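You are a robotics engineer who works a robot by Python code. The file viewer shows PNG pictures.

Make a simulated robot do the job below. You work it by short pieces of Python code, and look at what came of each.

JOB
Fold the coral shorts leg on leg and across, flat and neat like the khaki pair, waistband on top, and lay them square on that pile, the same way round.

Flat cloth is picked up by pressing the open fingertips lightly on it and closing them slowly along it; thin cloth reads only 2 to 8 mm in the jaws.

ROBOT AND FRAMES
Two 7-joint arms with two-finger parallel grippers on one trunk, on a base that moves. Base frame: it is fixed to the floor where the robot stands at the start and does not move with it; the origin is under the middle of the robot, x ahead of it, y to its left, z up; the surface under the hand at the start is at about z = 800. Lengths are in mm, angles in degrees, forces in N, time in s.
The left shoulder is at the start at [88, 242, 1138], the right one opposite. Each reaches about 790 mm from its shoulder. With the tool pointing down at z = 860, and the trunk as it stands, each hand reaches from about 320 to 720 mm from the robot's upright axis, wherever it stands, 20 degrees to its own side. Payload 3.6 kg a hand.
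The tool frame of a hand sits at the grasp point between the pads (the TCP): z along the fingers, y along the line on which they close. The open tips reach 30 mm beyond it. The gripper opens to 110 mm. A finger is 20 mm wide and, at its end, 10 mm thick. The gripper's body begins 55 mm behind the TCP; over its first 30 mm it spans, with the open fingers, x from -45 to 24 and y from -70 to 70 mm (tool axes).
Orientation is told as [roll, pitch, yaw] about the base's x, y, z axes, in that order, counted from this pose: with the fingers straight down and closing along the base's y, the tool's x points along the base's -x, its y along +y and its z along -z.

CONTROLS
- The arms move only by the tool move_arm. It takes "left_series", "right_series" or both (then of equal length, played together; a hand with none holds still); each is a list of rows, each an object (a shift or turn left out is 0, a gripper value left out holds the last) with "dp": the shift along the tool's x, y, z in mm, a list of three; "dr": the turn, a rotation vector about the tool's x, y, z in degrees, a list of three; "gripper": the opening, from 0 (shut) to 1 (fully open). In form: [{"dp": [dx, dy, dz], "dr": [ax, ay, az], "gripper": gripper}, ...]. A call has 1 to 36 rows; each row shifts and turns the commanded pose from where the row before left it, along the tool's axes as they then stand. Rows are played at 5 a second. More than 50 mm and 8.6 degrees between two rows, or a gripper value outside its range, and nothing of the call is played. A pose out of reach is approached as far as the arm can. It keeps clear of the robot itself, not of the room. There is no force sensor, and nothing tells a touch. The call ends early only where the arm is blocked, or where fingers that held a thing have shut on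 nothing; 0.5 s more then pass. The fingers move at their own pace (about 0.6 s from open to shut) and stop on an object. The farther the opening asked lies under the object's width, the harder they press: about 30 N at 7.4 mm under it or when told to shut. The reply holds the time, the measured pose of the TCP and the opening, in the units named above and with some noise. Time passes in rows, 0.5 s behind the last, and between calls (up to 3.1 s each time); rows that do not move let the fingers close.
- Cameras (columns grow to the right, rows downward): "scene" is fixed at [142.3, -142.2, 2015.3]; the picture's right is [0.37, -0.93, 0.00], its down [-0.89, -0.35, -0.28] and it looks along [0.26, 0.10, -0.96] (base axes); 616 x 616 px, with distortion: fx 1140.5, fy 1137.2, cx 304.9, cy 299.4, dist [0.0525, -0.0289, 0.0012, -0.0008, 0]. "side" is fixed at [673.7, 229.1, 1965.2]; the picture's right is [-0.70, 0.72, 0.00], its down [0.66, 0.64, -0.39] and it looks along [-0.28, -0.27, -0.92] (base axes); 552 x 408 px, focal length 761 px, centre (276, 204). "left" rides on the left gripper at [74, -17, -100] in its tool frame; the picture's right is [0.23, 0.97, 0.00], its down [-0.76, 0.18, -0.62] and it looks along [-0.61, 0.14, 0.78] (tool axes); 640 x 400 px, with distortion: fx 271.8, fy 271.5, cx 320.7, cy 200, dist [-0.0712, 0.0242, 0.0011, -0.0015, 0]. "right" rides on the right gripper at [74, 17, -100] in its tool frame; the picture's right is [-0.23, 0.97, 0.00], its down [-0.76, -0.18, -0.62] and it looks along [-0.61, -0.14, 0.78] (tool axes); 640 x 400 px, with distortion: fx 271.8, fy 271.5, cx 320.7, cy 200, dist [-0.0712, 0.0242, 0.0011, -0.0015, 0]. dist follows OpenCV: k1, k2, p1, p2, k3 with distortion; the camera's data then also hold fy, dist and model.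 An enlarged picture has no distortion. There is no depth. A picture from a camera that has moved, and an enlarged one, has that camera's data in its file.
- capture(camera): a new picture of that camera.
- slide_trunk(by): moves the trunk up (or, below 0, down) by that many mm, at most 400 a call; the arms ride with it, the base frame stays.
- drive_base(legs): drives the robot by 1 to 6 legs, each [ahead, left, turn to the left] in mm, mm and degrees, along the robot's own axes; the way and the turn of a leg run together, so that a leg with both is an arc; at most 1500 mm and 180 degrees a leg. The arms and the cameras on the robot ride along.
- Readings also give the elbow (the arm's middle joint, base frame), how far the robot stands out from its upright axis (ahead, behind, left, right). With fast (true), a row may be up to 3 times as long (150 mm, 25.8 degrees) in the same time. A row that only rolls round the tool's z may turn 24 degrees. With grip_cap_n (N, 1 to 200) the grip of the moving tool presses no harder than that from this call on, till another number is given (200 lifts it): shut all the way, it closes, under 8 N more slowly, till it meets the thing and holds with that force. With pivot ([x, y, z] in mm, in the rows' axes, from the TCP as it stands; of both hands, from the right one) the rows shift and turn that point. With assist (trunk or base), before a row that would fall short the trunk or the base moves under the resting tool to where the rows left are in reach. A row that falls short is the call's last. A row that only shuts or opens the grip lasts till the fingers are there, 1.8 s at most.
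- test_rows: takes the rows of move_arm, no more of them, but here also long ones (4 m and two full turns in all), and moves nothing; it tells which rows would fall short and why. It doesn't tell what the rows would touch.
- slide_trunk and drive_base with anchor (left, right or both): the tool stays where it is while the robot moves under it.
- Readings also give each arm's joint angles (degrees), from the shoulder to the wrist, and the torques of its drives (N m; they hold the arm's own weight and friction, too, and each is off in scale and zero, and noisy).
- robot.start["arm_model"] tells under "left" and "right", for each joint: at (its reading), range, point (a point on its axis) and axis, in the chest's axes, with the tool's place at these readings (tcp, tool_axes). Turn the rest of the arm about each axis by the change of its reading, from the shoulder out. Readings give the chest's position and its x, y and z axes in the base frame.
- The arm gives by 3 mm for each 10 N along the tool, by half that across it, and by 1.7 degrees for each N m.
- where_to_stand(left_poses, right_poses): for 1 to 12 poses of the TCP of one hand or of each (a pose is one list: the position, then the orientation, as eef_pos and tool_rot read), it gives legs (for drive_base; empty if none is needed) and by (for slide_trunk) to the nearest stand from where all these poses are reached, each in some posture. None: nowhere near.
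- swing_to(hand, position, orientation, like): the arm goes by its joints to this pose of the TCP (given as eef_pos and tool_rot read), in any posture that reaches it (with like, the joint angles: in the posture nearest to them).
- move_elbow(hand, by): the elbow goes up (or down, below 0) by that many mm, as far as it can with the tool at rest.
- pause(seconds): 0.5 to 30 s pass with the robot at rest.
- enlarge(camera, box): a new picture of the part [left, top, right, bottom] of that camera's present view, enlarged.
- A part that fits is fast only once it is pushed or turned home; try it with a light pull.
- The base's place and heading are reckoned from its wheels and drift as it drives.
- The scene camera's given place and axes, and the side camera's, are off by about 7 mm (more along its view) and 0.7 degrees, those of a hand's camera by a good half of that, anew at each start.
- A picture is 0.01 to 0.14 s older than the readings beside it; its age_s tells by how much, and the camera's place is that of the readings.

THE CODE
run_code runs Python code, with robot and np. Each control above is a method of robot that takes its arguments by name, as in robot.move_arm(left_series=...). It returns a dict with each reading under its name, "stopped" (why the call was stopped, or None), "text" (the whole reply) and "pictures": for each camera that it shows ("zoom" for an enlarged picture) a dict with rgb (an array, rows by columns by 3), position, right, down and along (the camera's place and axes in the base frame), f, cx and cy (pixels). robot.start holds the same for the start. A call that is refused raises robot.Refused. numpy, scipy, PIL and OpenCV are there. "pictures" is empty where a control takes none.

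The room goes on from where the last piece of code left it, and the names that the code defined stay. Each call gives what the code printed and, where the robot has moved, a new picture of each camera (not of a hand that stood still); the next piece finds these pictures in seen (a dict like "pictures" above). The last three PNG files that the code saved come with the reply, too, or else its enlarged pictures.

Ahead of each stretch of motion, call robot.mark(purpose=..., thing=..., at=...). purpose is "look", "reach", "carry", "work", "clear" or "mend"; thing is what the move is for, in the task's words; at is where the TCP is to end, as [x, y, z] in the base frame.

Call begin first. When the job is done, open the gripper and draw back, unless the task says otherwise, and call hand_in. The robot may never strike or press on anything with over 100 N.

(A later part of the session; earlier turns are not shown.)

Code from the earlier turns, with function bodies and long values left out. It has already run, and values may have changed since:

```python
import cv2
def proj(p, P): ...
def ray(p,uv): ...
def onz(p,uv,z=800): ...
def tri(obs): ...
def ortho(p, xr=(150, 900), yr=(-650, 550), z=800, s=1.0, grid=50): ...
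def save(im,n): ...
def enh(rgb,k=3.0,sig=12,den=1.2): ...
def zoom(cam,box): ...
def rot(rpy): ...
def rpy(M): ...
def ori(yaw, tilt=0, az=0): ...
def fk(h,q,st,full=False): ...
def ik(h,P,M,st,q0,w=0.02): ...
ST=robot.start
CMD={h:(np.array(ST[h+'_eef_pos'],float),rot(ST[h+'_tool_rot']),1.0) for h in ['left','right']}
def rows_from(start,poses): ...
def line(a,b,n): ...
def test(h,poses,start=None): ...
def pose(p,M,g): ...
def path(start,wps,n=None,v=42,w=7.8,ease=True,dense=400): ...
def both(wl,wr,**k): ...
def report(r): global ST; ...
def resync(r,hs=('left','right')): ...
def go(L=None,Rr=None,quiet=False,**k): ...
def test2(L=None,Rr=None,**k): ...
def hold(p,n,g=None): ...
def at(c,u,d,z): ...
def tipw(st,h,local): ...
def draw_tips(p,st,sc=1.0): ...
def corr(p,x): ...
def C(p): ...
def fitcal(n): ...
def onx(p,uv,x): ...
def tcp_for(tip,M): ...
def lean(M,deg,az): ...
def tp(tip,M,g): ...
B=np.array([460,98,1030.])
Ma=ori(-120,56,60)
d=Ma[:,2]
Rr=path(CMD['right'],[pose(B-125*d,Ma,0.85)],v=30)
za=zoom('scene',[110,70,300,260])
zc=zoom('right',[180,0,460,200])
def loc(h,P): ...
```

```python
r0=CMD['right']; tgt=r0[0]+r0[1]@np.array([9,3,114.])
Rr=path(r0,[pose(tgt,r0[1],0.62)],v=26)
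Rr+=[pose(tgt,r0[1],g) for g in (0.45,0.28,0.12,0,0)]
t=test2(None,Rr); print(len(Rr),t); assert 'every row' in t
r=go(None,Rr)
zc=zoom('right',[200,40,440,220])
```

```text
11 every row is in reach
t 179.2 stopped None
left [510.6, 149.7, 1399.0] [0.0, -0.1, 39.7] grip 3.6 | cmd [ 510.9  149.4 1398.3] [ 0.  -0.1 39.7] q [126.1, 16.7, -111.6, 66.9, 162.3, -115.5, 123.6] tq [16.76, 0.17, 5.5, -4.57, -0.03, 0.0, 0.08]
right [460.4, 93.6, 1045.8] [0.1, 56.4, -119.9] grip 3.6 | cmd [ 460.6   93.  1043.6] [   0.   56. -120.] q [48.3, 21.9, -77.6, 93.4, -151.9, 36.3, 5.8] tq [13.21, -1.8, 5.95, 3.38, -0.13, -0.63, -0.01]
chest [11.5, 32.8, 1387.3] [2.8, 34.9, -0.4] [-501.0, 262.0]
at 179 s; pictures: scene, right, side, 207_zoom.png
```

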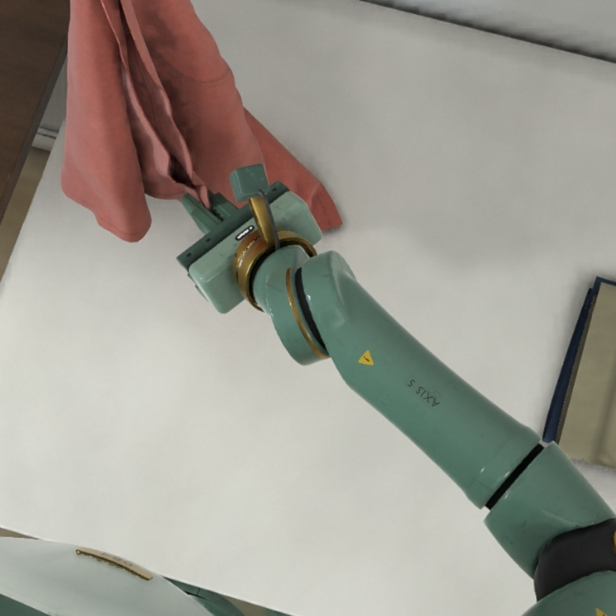

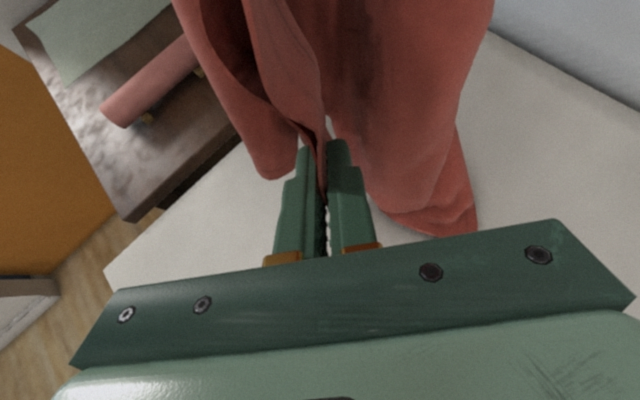

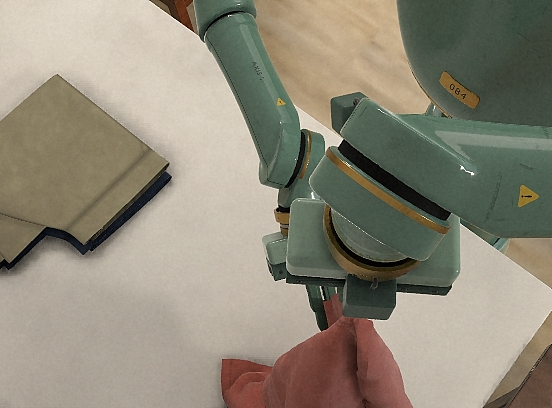

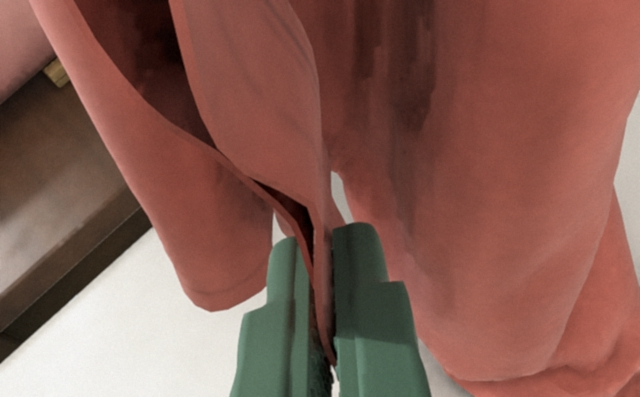

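```python
def tips(p): return p[0]+30*p[1][:,2]
wl=[tp([505,175,1368],ori(32),0),tp([500,200,1362],ori(18),0),tp([495,215,1355],ori(4),0)]
wr=[tp([470,-5,1100],ori(-112,40,68),0),tp([480,-100,1225],ori(-100,20,80),0),tp([495,-128,1355],ori(-90,0,90),0)]
L,Rr=both(wl,wr,n=18)
print([round(float(np.linalg.norm(tips(a)-tips(b)))) for a,b in zip(L,Rr)])
t=test2(L,Rr); print(len(L),t); assert 'every row' in t
robot.mark(purpose='work',thing='coral shorts: spread the waistband',at=[495,-128,1385])
r=go(L,Rr)
```

```text
[343, 338, 334, 332, 330, 329, 328, 328, 330, 332, 333, 333, 333, 334, 336, 339, 342, 343]
18 every row is in reach
t 183.3 stopped None
left [494.3, 214.7, 1385.8] [-0.2, 0.1, 4.4] grip 3.6 | cmd [ 495.  215. 1385.] [0. 0. 4.] q [121.3, 30.4, -102.2, 78.3, 156.5, -121.9, 93.8] tq [16.21, -1.8, 6.37, -3.4, -0.04, -0.16, 0.02]
right [494.5, -128.6, 1386.7] [-0.2, 0.4, -90.4] grip 3.6 | cmd [ 495. -128. 1385.] [  0.   0. -90.] q [121.6, 26.3, -103.0, 76.2, -104.8, 120.0, -82.3] tq [16.85, -0.6, 6.51, -2.99, -0.11, -0.05, 0.09]
chest [11.9, 32.4, 1387.2] [2.8, 34.9, -0.4] [-501.0, 262.0]
at 184 s; pictures: scene, right, left, side
```

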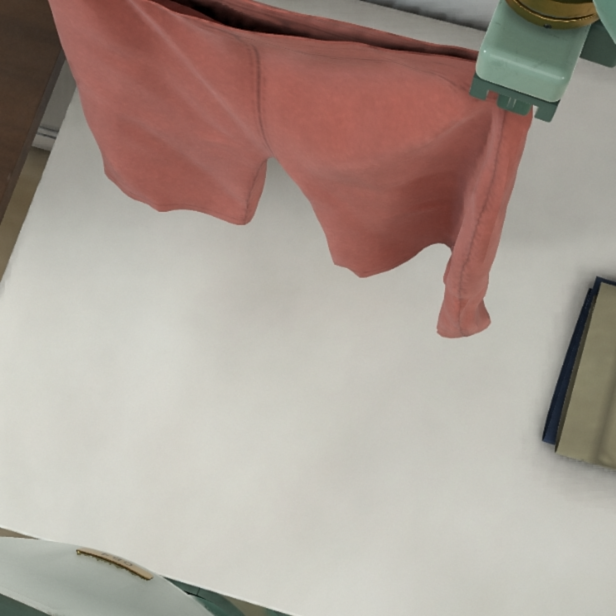

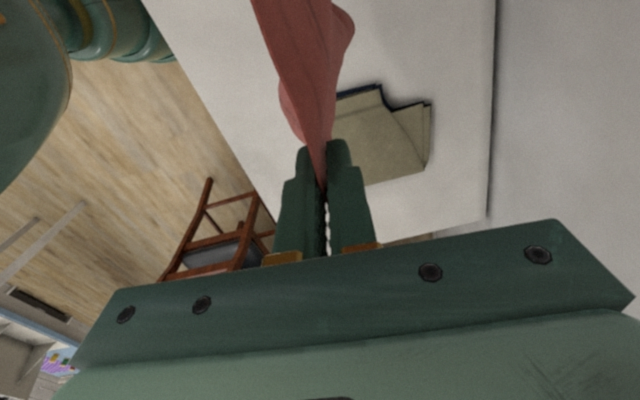

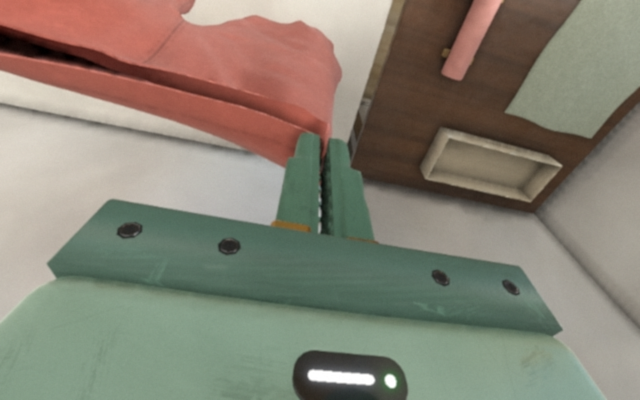

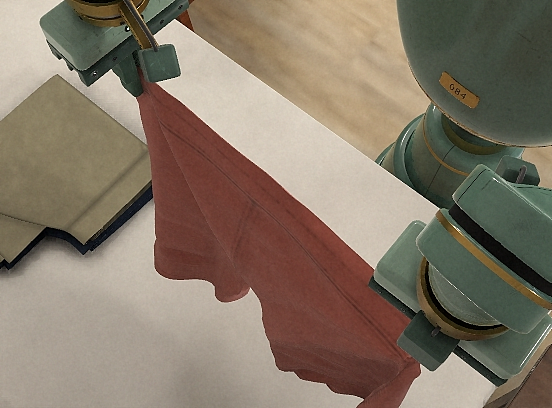

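```python
S13=dict(seen)
za=zoom('scene',[40,0,540,360]); zb=zoom('side',[120,70,440,408])
save(cv2.resize(enh(za['rgb'],k=1.5,sig=10,den=0.6),None,fx=1.7,fy=1.7),'a.png');save(cv2.resize(enh(zb['rgb'],k=1.5,sig=10,den=0.8),None,fx=2,fy=2),'b.png')
```

```text
at 188 s; pictures: a.png, b.png
```

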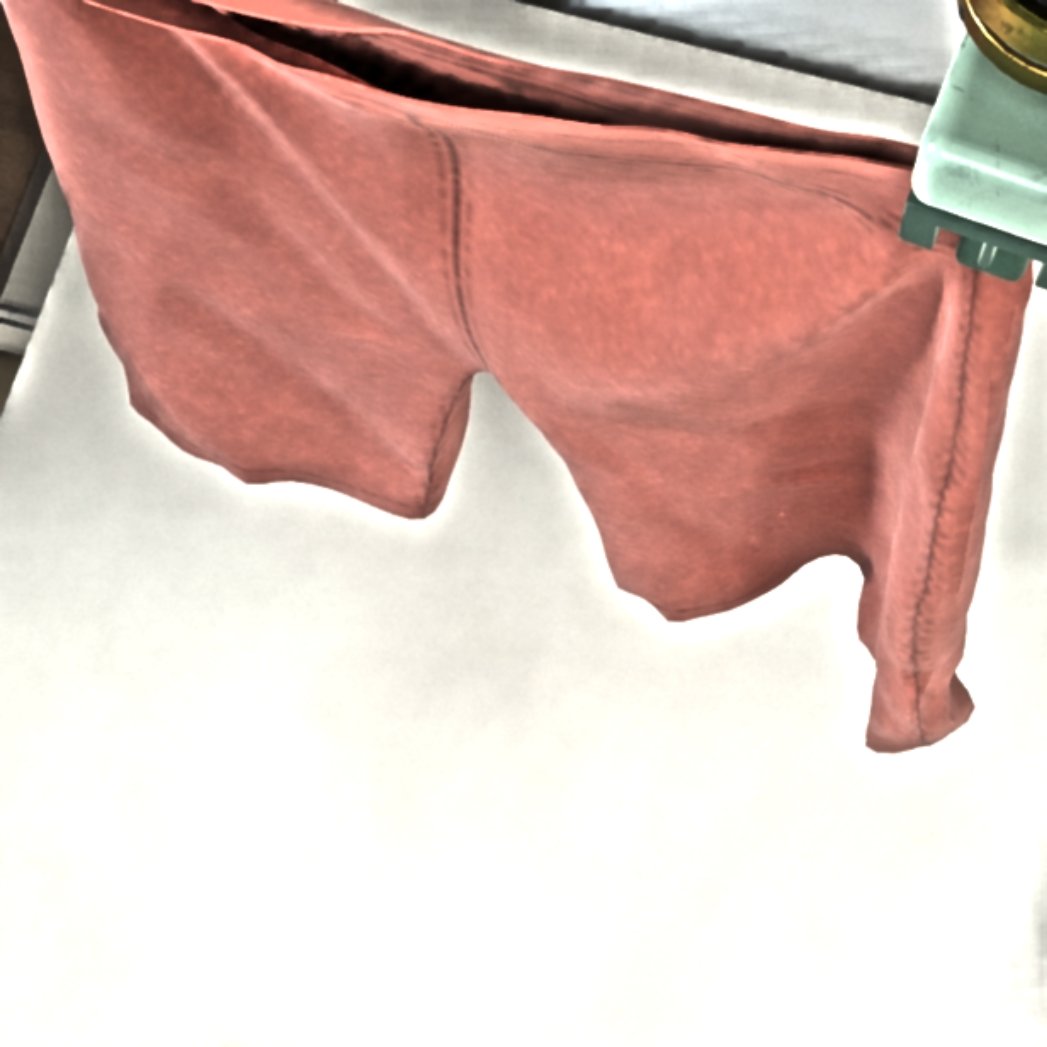

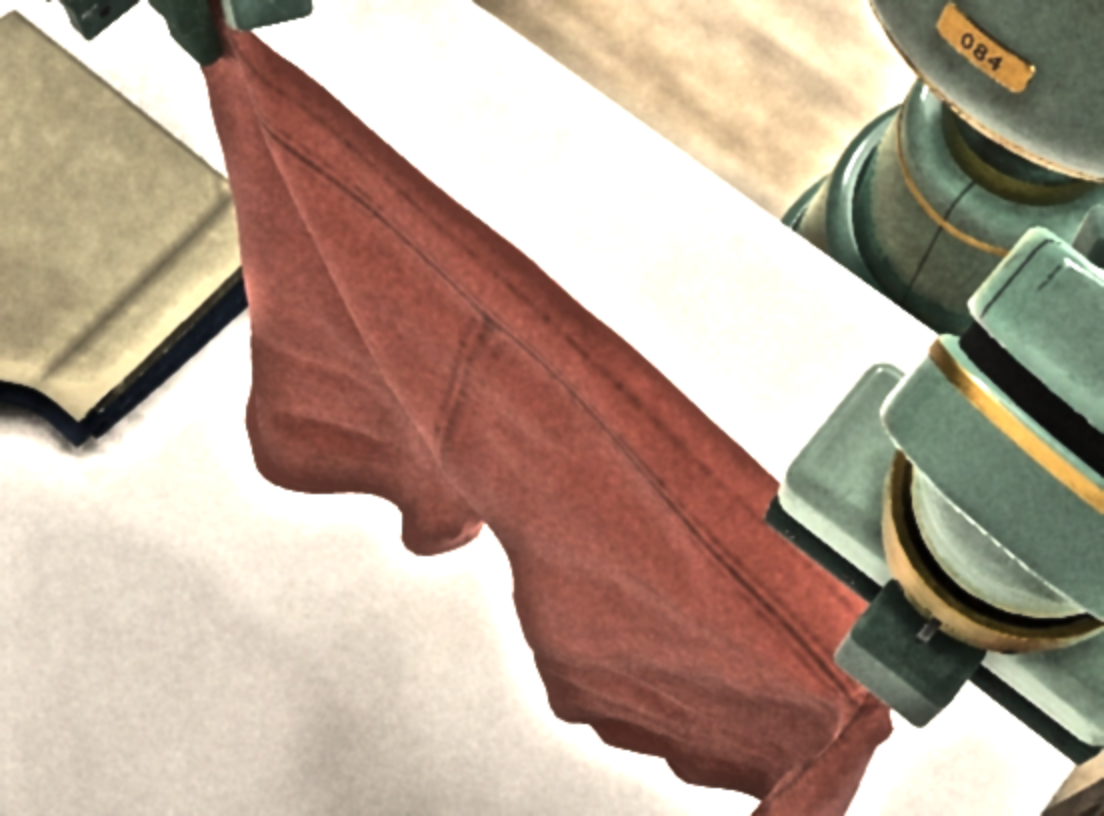

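```python
wl=[tp([330,204,1335],ori(35),0),tp([283,201,1310],ori(42),0)]
wr=[tp([330,-146,1335],ori(-90),0),tp([283,-150,1310],ori(-90),0)]
L,Rr=both(wl,wr,n=13)
def ext(L,Rr,wl,wr,n,**k): return L+path(L[-1],wl,n=n,**k),Rr+path(Rr[-1],wr,n=n,**k)
L,Rr=ext(L,Rr,[tp([295,201,1275],ori(42),0),tp([345,201,1215],ori(44),0),tp([480,201,1080],ori(46),0)],
              [tp([295,-150,1275],ori(-90),0),tp([345,-150,1215],ori(-90),0),tp([480,-150,1080],ori(-90),0)],14)
t=test2(L,Rr); print(len(L),t); assert 'every row' in t
robot.mark(purpose='work',thing='coral shorts: lay out flat',at=[705,201,845])
r=go(L,Rr)
```

```text
27 every row is in reach
t 196.9 stopped None
left [477.2, 198.9, 1112.5] [-0.1, 0.4, 46.0] grip 3.6 | cmd [ 480.  201. 1110.] [ 0.  0. 46.] q [99.6, 31.1, -117.1, 92.1, 119.3, -79.0, 126.7] tq [16.22, 1.65, 4.95, -2.64, -0.61, -0.9, 0.19]
right [478.7, -147.2, 1111.4] [0.0, 0.2, -90.3] grip 3.6 | cmd [ 480. -150. 1110.] [  0.   0. -90.] q [91.4, 34.5, -105.2, 91.5, -116.5, 88.7, -59.0] tq [16.05, 2.89, 5.79, -2.32, -0.67, 0.33, 0.13]
chest [11.8, 32.7, 1387.0] [2.8, 34.9, -0.4] [-501.0, 262.0]
at 197 s; pictures: scene, right, left, side
```

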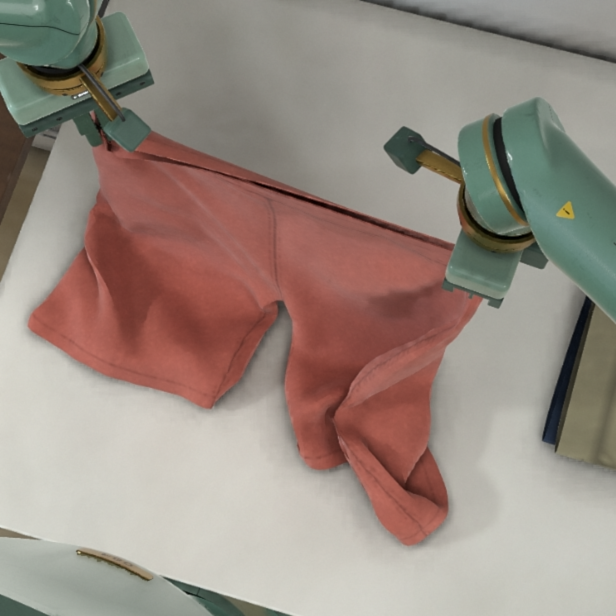

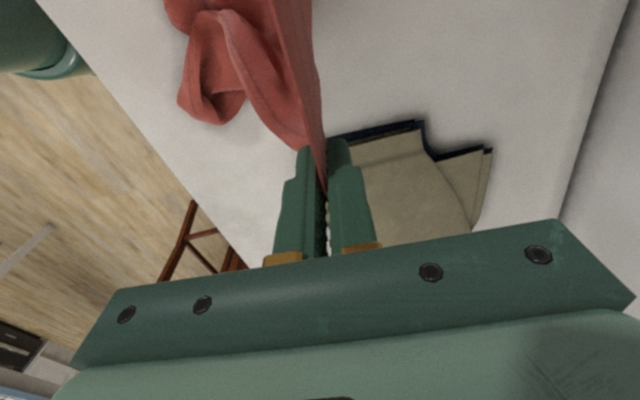

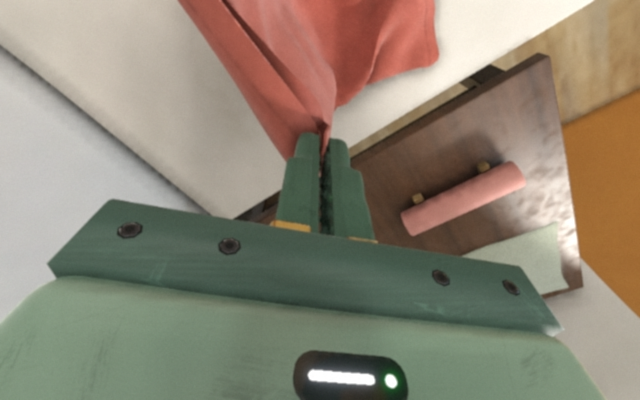

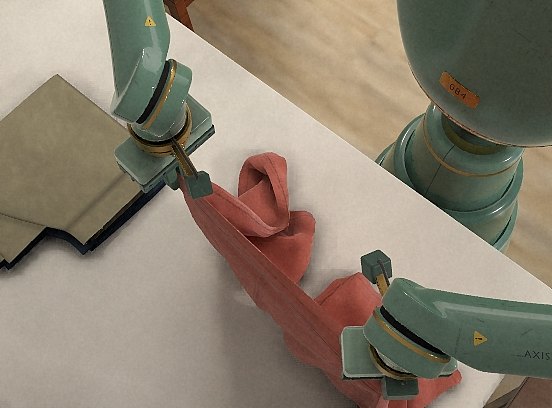

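```python
S14=dict(seen)
za=zoom('scene',[250,300,510,560]); zb=zoom('side',[200,135,350,300]); zc=zoom('right',[130,0,330,150])
save(cv2.resize(enh(za['rgb'],k=1.5,sig=10,den=0.6),None,fx=1.5,fy=1.5),'a.png');save(cv2.resize(enh(zb['rgb'],k=1.5,sig=10,den=0.8),None,fx=2,fy=2),'b.png');save(cv2.resize(enh(zc['rgb'],k=1.5,sig=10,den=0.8),None,fx=1.5,fy=1.5),'c.png')
```

```text
at 198 s; pictures: a.png, b.png, c.png
```

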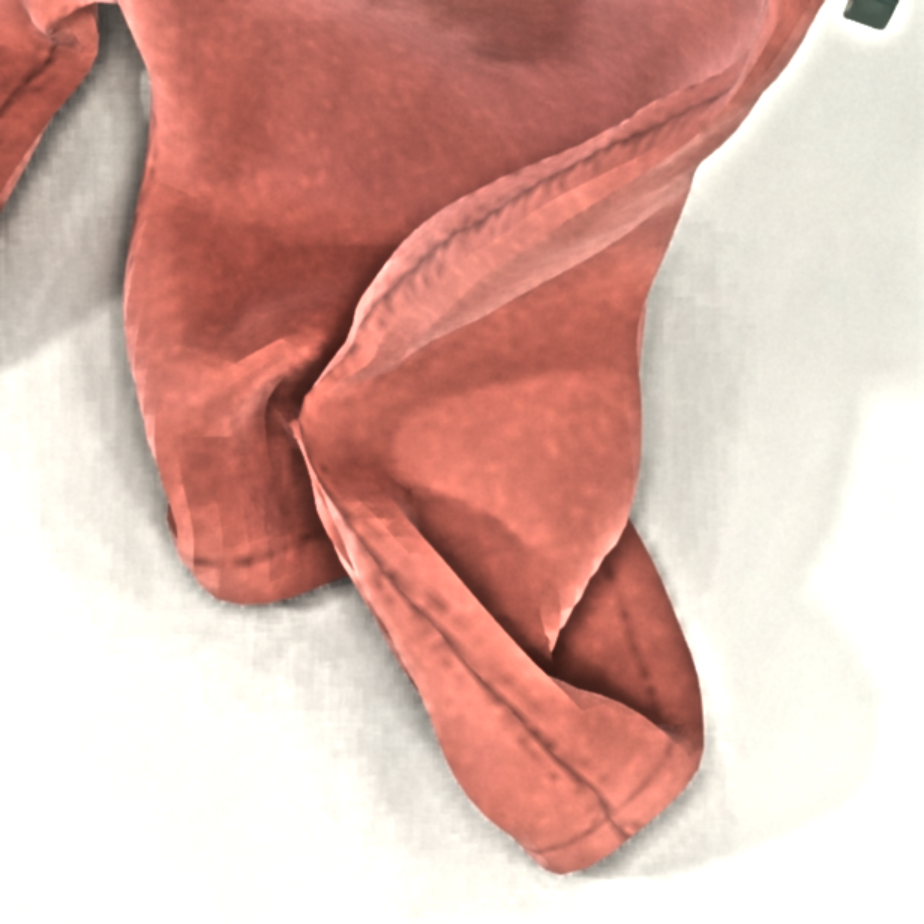

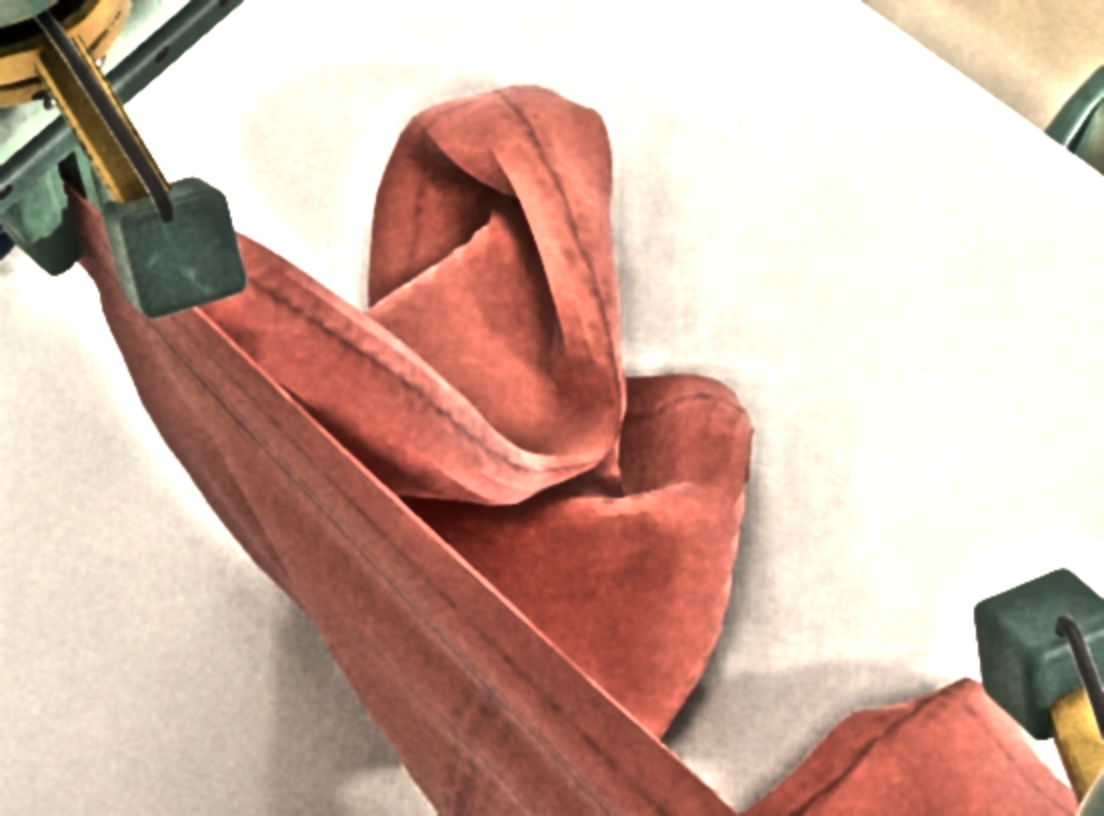

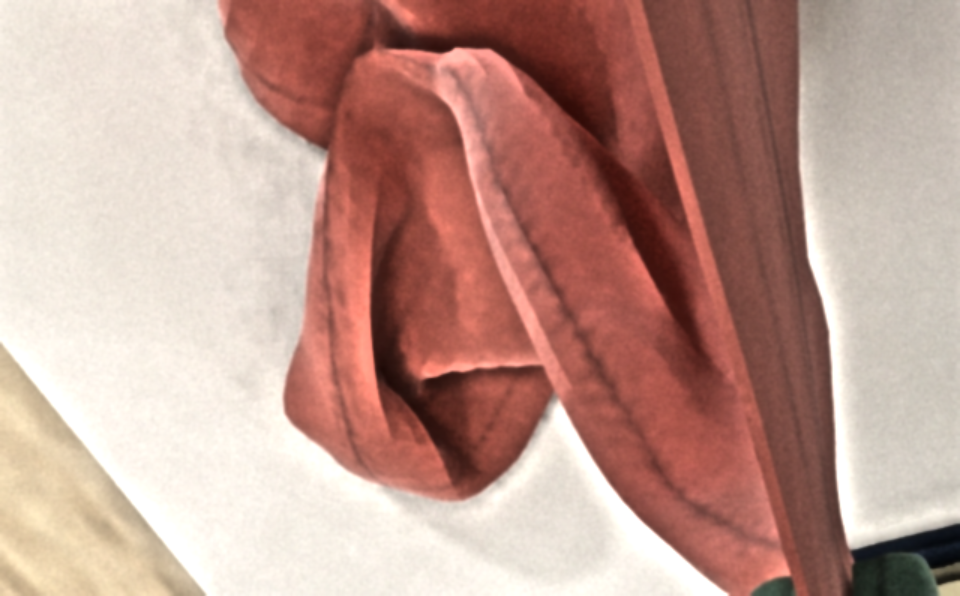

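```python
L,Rr=both([tp([484,198,1076],ori(46),0)],[tp([484,-146,1076],ori(-90),0)],n=1)
r=go(L,Rr)
r=robot.slide_trunk(by=-245,anchor='both'); report(r); print(r['text'][-200:]); resync(r)
wl=[tp([590,198,970],ori(50,8,0),0),tp([690,198,865],ori(56,18,0),0),tp([722,198,820],ori(60,22,0),0)]
wr=[tp([590,-146,970],ori(-90,8,0),0),tp([690,-146,865],ori(-90,18,0),0),tp([722,-146,820],ori(-90,22,0),0)]
L,Rr=both(wl,wr,n=16)
t=test2(L,Rr); print(len(L),t); assert 'every row' in t
r=go(L,Rr)
z=zoom('scene',[20,20,600,600]); save(ortho(C(z),xr=(200,800),yr=(-330,350),z=806,s=1.6,grid=50),'a.png')
```

```text
t 198.4 stopped None
left [482.3, 197.4, 1107.4] [0.2, 0.2, 46.0] grip 3.6 | cmd [ 484.  198. 1106.] [ 0.  0. 46.] q [98.7, 30.1, -117.0, 90.3, 119.2, -78.9, 126.0] tq [15.94, -0.11, 6.09, -2.48, -0.14, -0.48, 0.06]
right [483.3, -144.8, 1107.4] [0.0, 0.1, -90.4] grip 3.6 | cmd [ 484. -146. 1106.] [  0.   0. -90.] q [90.9, 33.5, -105.3, 90.0, -116.5, 88.4, -59.3] tq [16.59, 0.96, 6.63, -1.06, -0.3, 0.09, -0.06]
chest [12.2, 32.5, 1387.0] [2.8, 34.9, -0.4] [-501.0, 262.0]
t 202.9 stopped None
left [482.2, 197.6, 1108.5] [0.1, 0.1, 46.1] grip 3.6 | cmd [ 484.  198. 1106.] [ 0.  0. 46.] q [138.8, 35.4, -111.0, 100.2, 153.9, -106.3, 138.6] tq [12.69, -1.96, 5.54, -4.21, -0.29, -0.24, 0.1]
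right [483.1, -144.9, 1108.3] [0.1, 0.0, -90.0] grip 3.6 | cmd [ 484. -146. 1106.] [  0.   0. -90.] q [129.1, 38.2, -98.0, 100.0, -106.5, 117.7, -68.7] tq [14.09, -1.37, 6.29, -3.45, -0.26, 0.06, 0.02]
chest [69.8, 32.4, 1142.2] [2.8, 34.9, -0.4] [-256.0, 507.0]
ot x, y, heading: [2.8, 34.9, -0.4]
stands out: [540.0, 290.0, 470.0, 480.0]
chest position: [69.8, 32.4, 1142.2]
chest axes: [[0.9816, -0.0059, -0.1907], [0.006, 1.0, 0.0], [0.1907, -0.0011, 0.9817]]
16 every row is in reach
t 207.0 stopped None
left [710.1, 196.9, 846.7] [-19.5, -10.5, 61.8] grip 3.6 | cmd [710.8 198.  847.8] [-19.3 -10.8  61.8] q [97.0, 16.4, -108.6, 52.1, 101.6, -63.8, 119.5] tq [19.32, 3.07, 3.78, -3.46, -0.86, -0.37, 0.15]
right [710.0, -145.2, 846.5] [21.9, 0.4, -90.2] grip 3.6 | cmd [ 710.8 -146.   847.8] [ 22.   0. -90.] q [92.7, 17.5, -98.6, 51.2, -122.1, 68.8, -69.3] tq [19.09, 3.69, 4.31, -2.41, -0.87, -0.15, 0.05]
chest [70.1, 32.3, 1142.2] [2.8, 34.9, -0.4] [-256.0, 507.0]
at 207 s; pictures: scene, right, left, side, a.png
```

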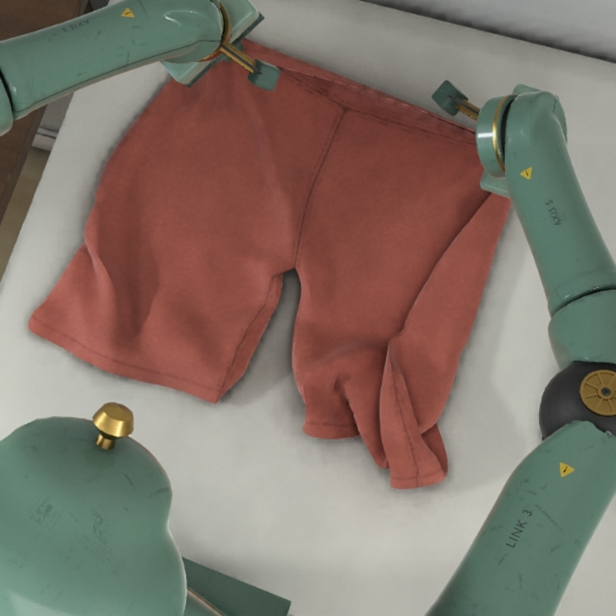

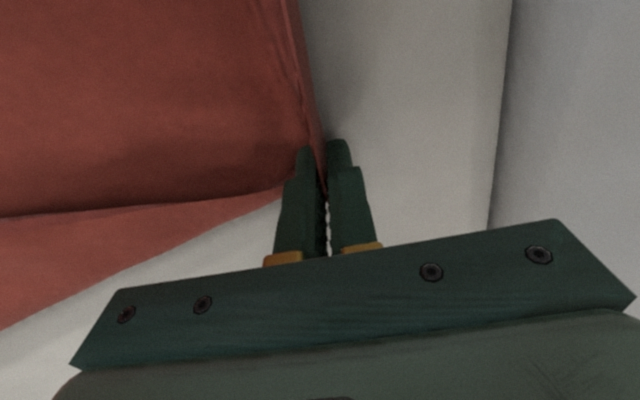

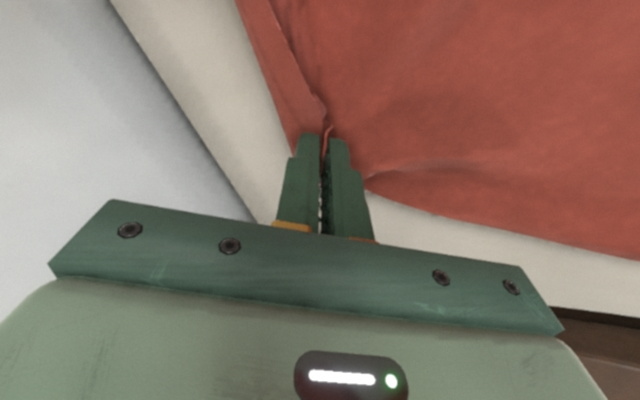

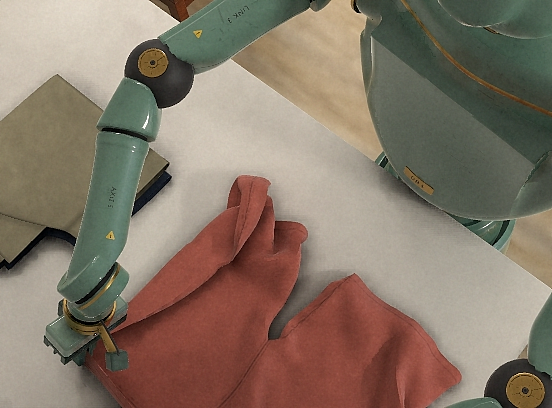

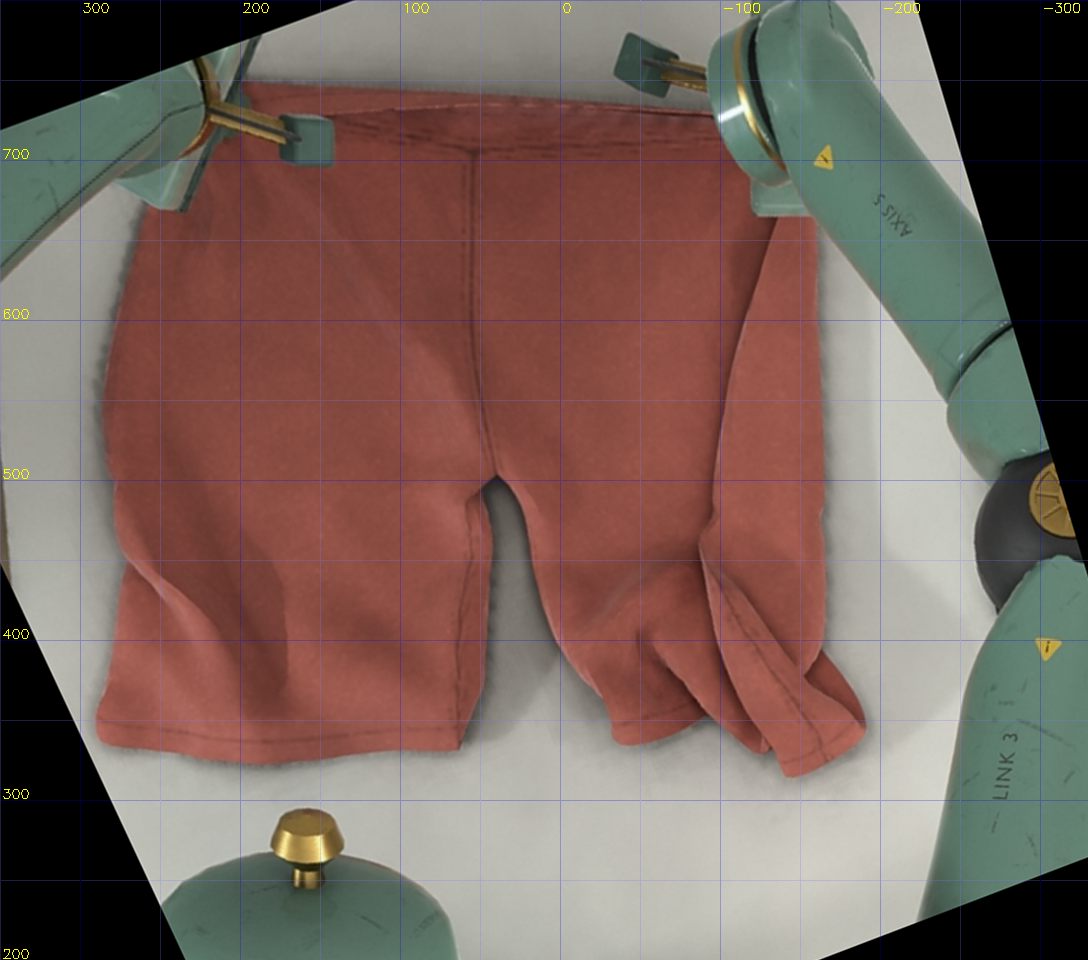

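```python
l0,r0=CMD['left'],CMD['right']
L=[pose(l0[0]+[2,-3,-6],l0[1],0.12),pose(l0[0]+[4,-3,-8],l0[1],0.25),pose(l0[0]+[8,-3,-4],l0[1],0.28)]
Rr=[pose(r0[0]+[2,3,-3],r0[1],0.12),pose(r0[0]+[4,3,-3],r0[1],0.25),pose(r0[0]+[8,3,0],r0[1],0.28)]
L+=path(L[-1],[pose([732,195,885],ori(56,28,0),0.35),pose([690,160,950],ori(25,24,-10),0.4),pose([650,110,960],ori(0,22,-10),0.45)],n=17)
Rr+=path(Rr[-1],[pose([732,-143,885],ori(-95,28,0),0.35),pose([600,-150,950],ori(-130,8,0),0.6),pose([400,-70,960],ori(-180,12,180),1.0)],n=17)
t=test2(L,Rr); print(len(L),t); assert 'every row' in t
robot.mark(purpose='reach',thing='coral shorts: waistband middle and inner hem corners',at=[355,20,835])
r=go(L,Rr)
z=zoom('scene',[20,20,600,600]); save(ortho(C(z),xr=(200,800),yr=(-330,350),z=806,s=1.6,grid=50),'a.png')
```

```text
20 every row is in reach
t 211.8 stopped None
left [650.2, 110.3, 958.5] [-4.0, -21.7, 1.1] grip 47.7 | cmd [650. 110. 960.] [ -4.  -21.6   0.8] q [110.0, 17.7, -105.7, 74.9, 106.3, -76.9, 82.5] tq [17.13, 0.21, 6.31, -2.05, -0.31, 0.19, 0.07]
right [401.0, -70.5, 960.0] [-0.1, -12.1, 179.9] grip 107.7 | cmd [400. -70. 960.] [  0. -12. 180.] q [99.6, 31.8, -87.1, 113.4, -116.6, 115.4, 43.7] tq [14.02, 0.25, 6.66, -1.2, 0.12, 0.04, -0.05]
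chest [70.0, 32.3, 1142.5] [2.8, 34.9, -0.4] [-256.0, 507.0]
at 212 s; pictures: scene, right, left, side, a.png
```

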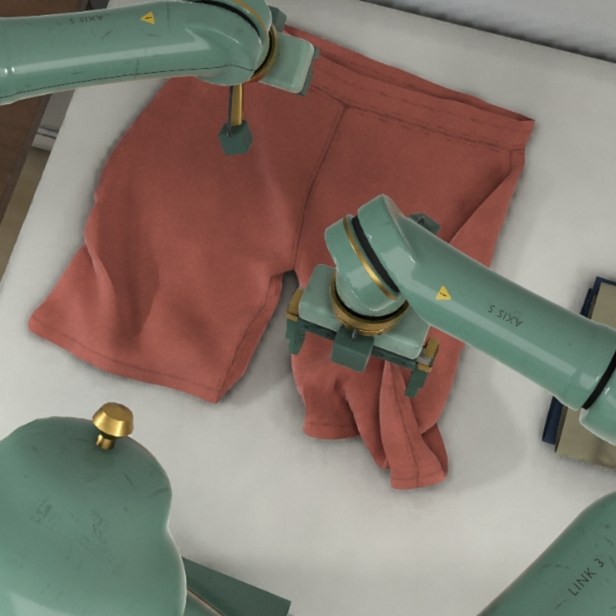

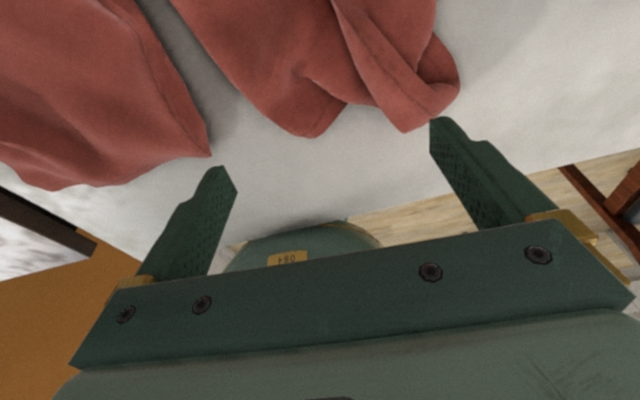

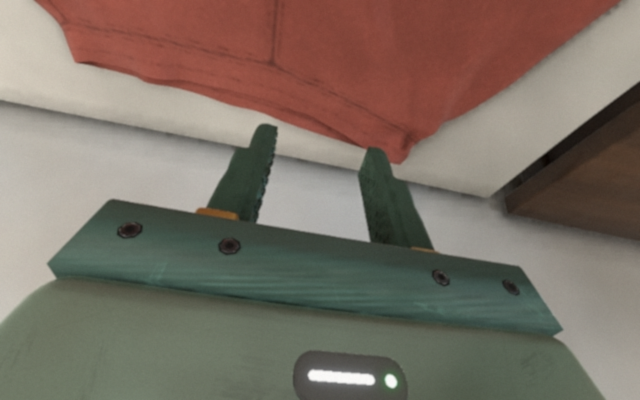

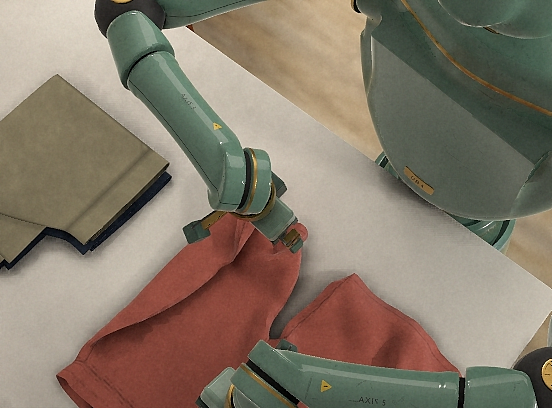

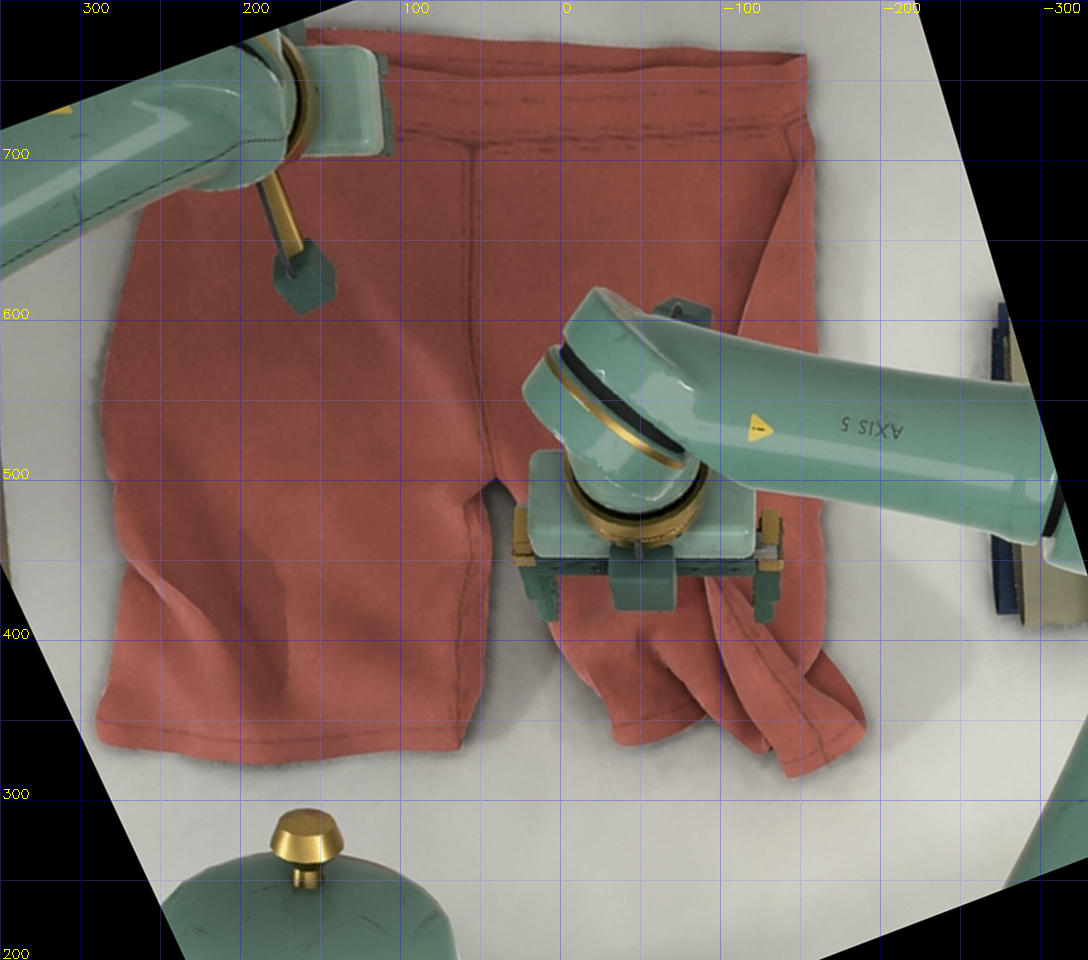

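```python
S15=dict(seen)
z1=zoom('right',[140,0,480,210]); z2=zoom('scene',[190,300,460,500]); z3=zoom('left',[40,0,460,200])
save(cv2.resize(enh(z1['rgb'],k=1.5,sig=10,den=0.8),None,fx=1.6,fy=1.6),'a.png'); save(cv2.resize(enh(z2['rgb'],k=1.5,sig=10,den=0.6),None,fx=1.6,fy=1.6),'b.png')
save(np.vstack([ortho(S15['left'],xr=(660,830),yr=(-200,280),z=803,s=2.2,grid=25),ortho(S15['right'],xr=(280,520),yr=(-200,280),z=806,s=2.2,grid=25)]),'c.png')
```

```text
at 212 s; pictures: a.png, b.png, c.png
```

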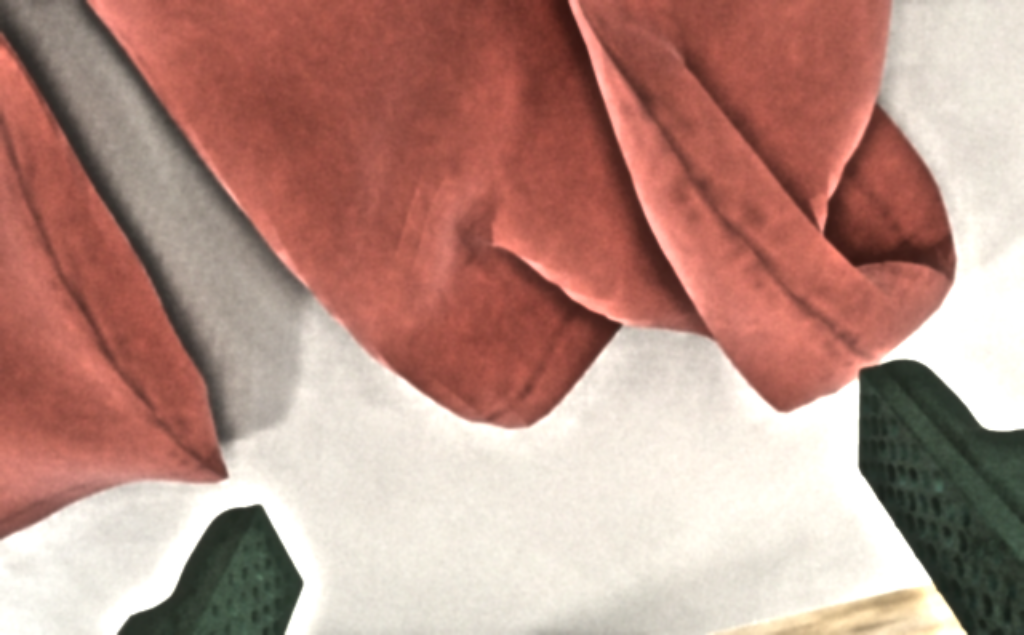

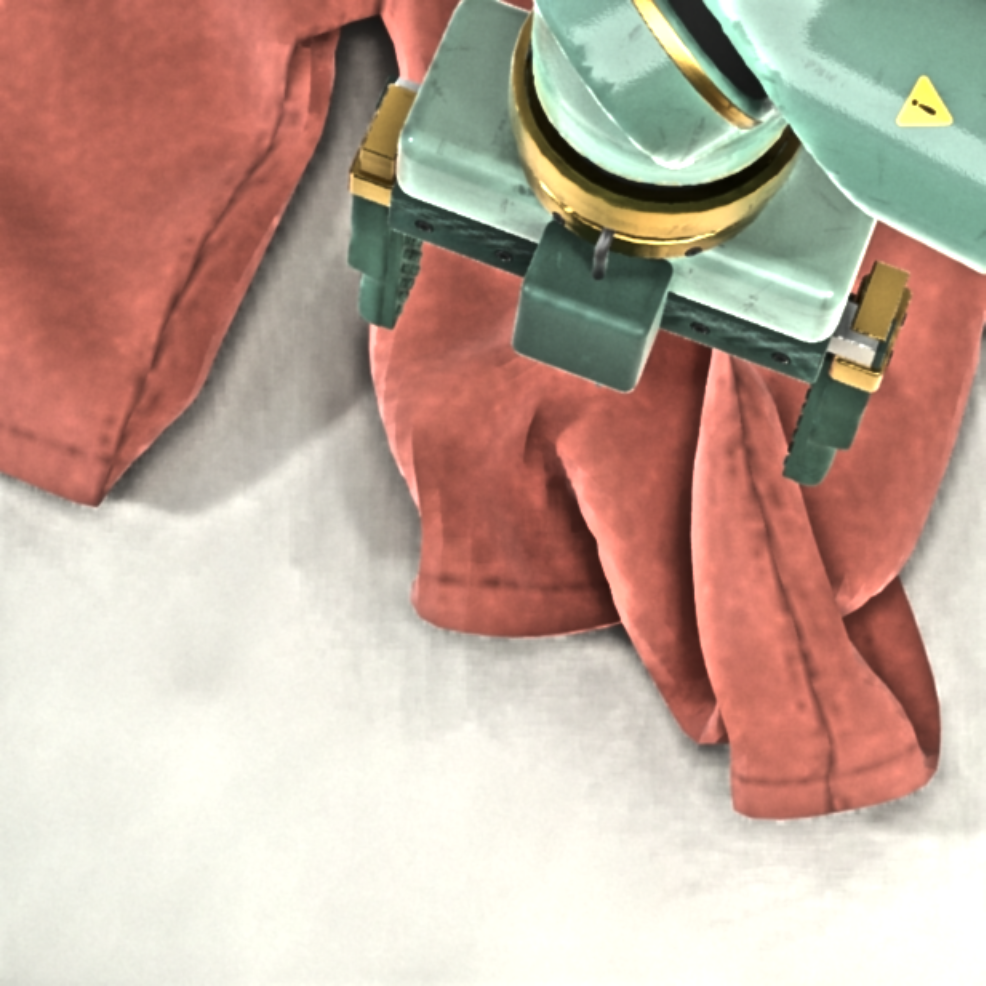

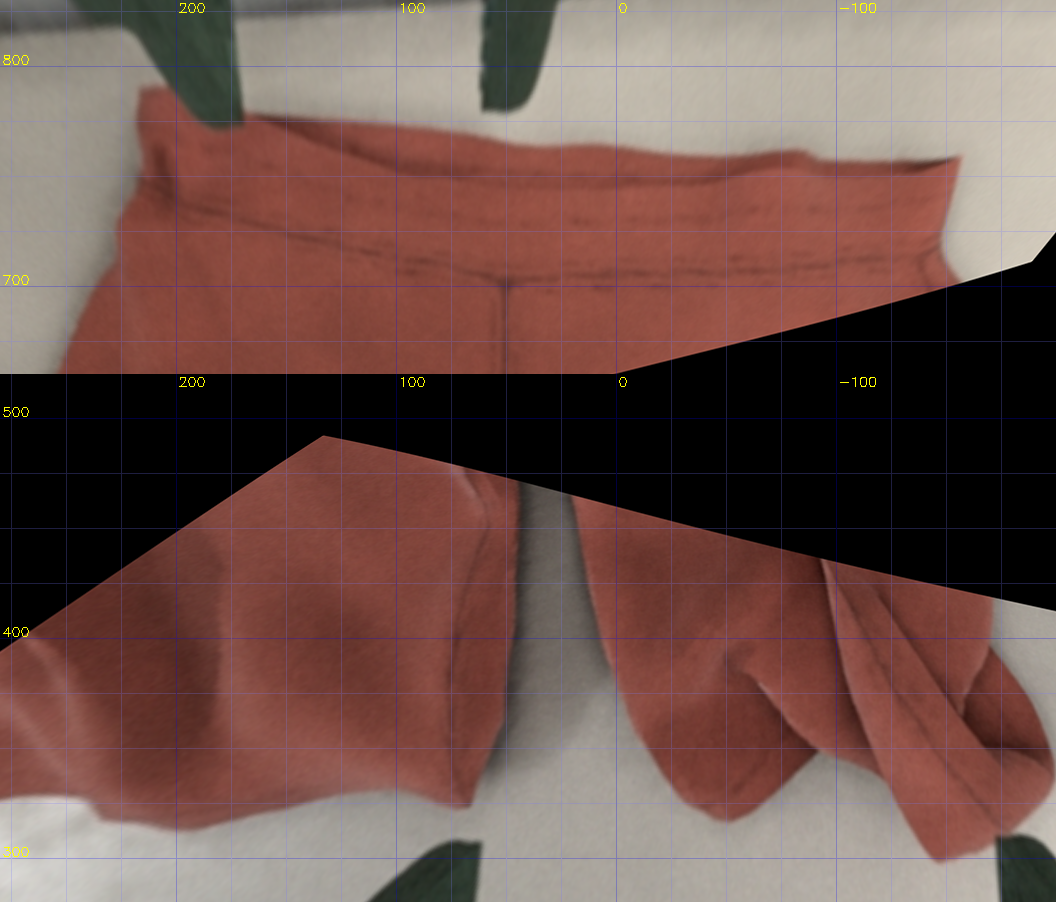

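```python
M=ori(-180)
Rr=path(CMD['right'],[pose([368,0,900],ori(-180,4,180),1.0),pose([357,14,872],M,1.0)],v=24)
t=test2(None,Rr+line(Rr[-1],pose([357,14,832],M,1),2)); print(len(Rr),t); assert 'every row' in t
r=go(None,Rr)
z1=zoom('right',[140,0,500,230])
save(ortho(z1,xr=(300,430),yr=(-110,130),z=812,s=4,grid=10),'a.png'); save(z1['rgb'],'b.png')
```

```text
7 every row is in reach
t 213.5 stopped None
left [650.3, 110.5, 958.3] [-4.0, -21.7, 1.1] grip 47.7 | cmd [650. 110. 960.] [ -4.  -21.6   0.8] q [110.0, 17.7, -105.7, 74.9, 106.3, -76.9, 82.6] tq [17.23, 0.23, 6.72, -2.17, -0.27, 0.11, 0.06]
right [357.6, 14.6, 871.9] [-0.3, 0.0, 179.9] grip 107.7 | cmd [357.  14. 872.] [   0.    0. -180.] q [89.9, 16.8, -94.6, 118.3, -137.0, 106.6, 68.0] tq [13.27, -0.41, 6.92, 0.43, -0.13, -0.05, 0.06]
chest [70.0, 32.3, 1142.5] [2.8, 34.9, -0.4] [-256.0, 507.0]
at 214 s; pictures: scene, right, side, a.png, b.png
```

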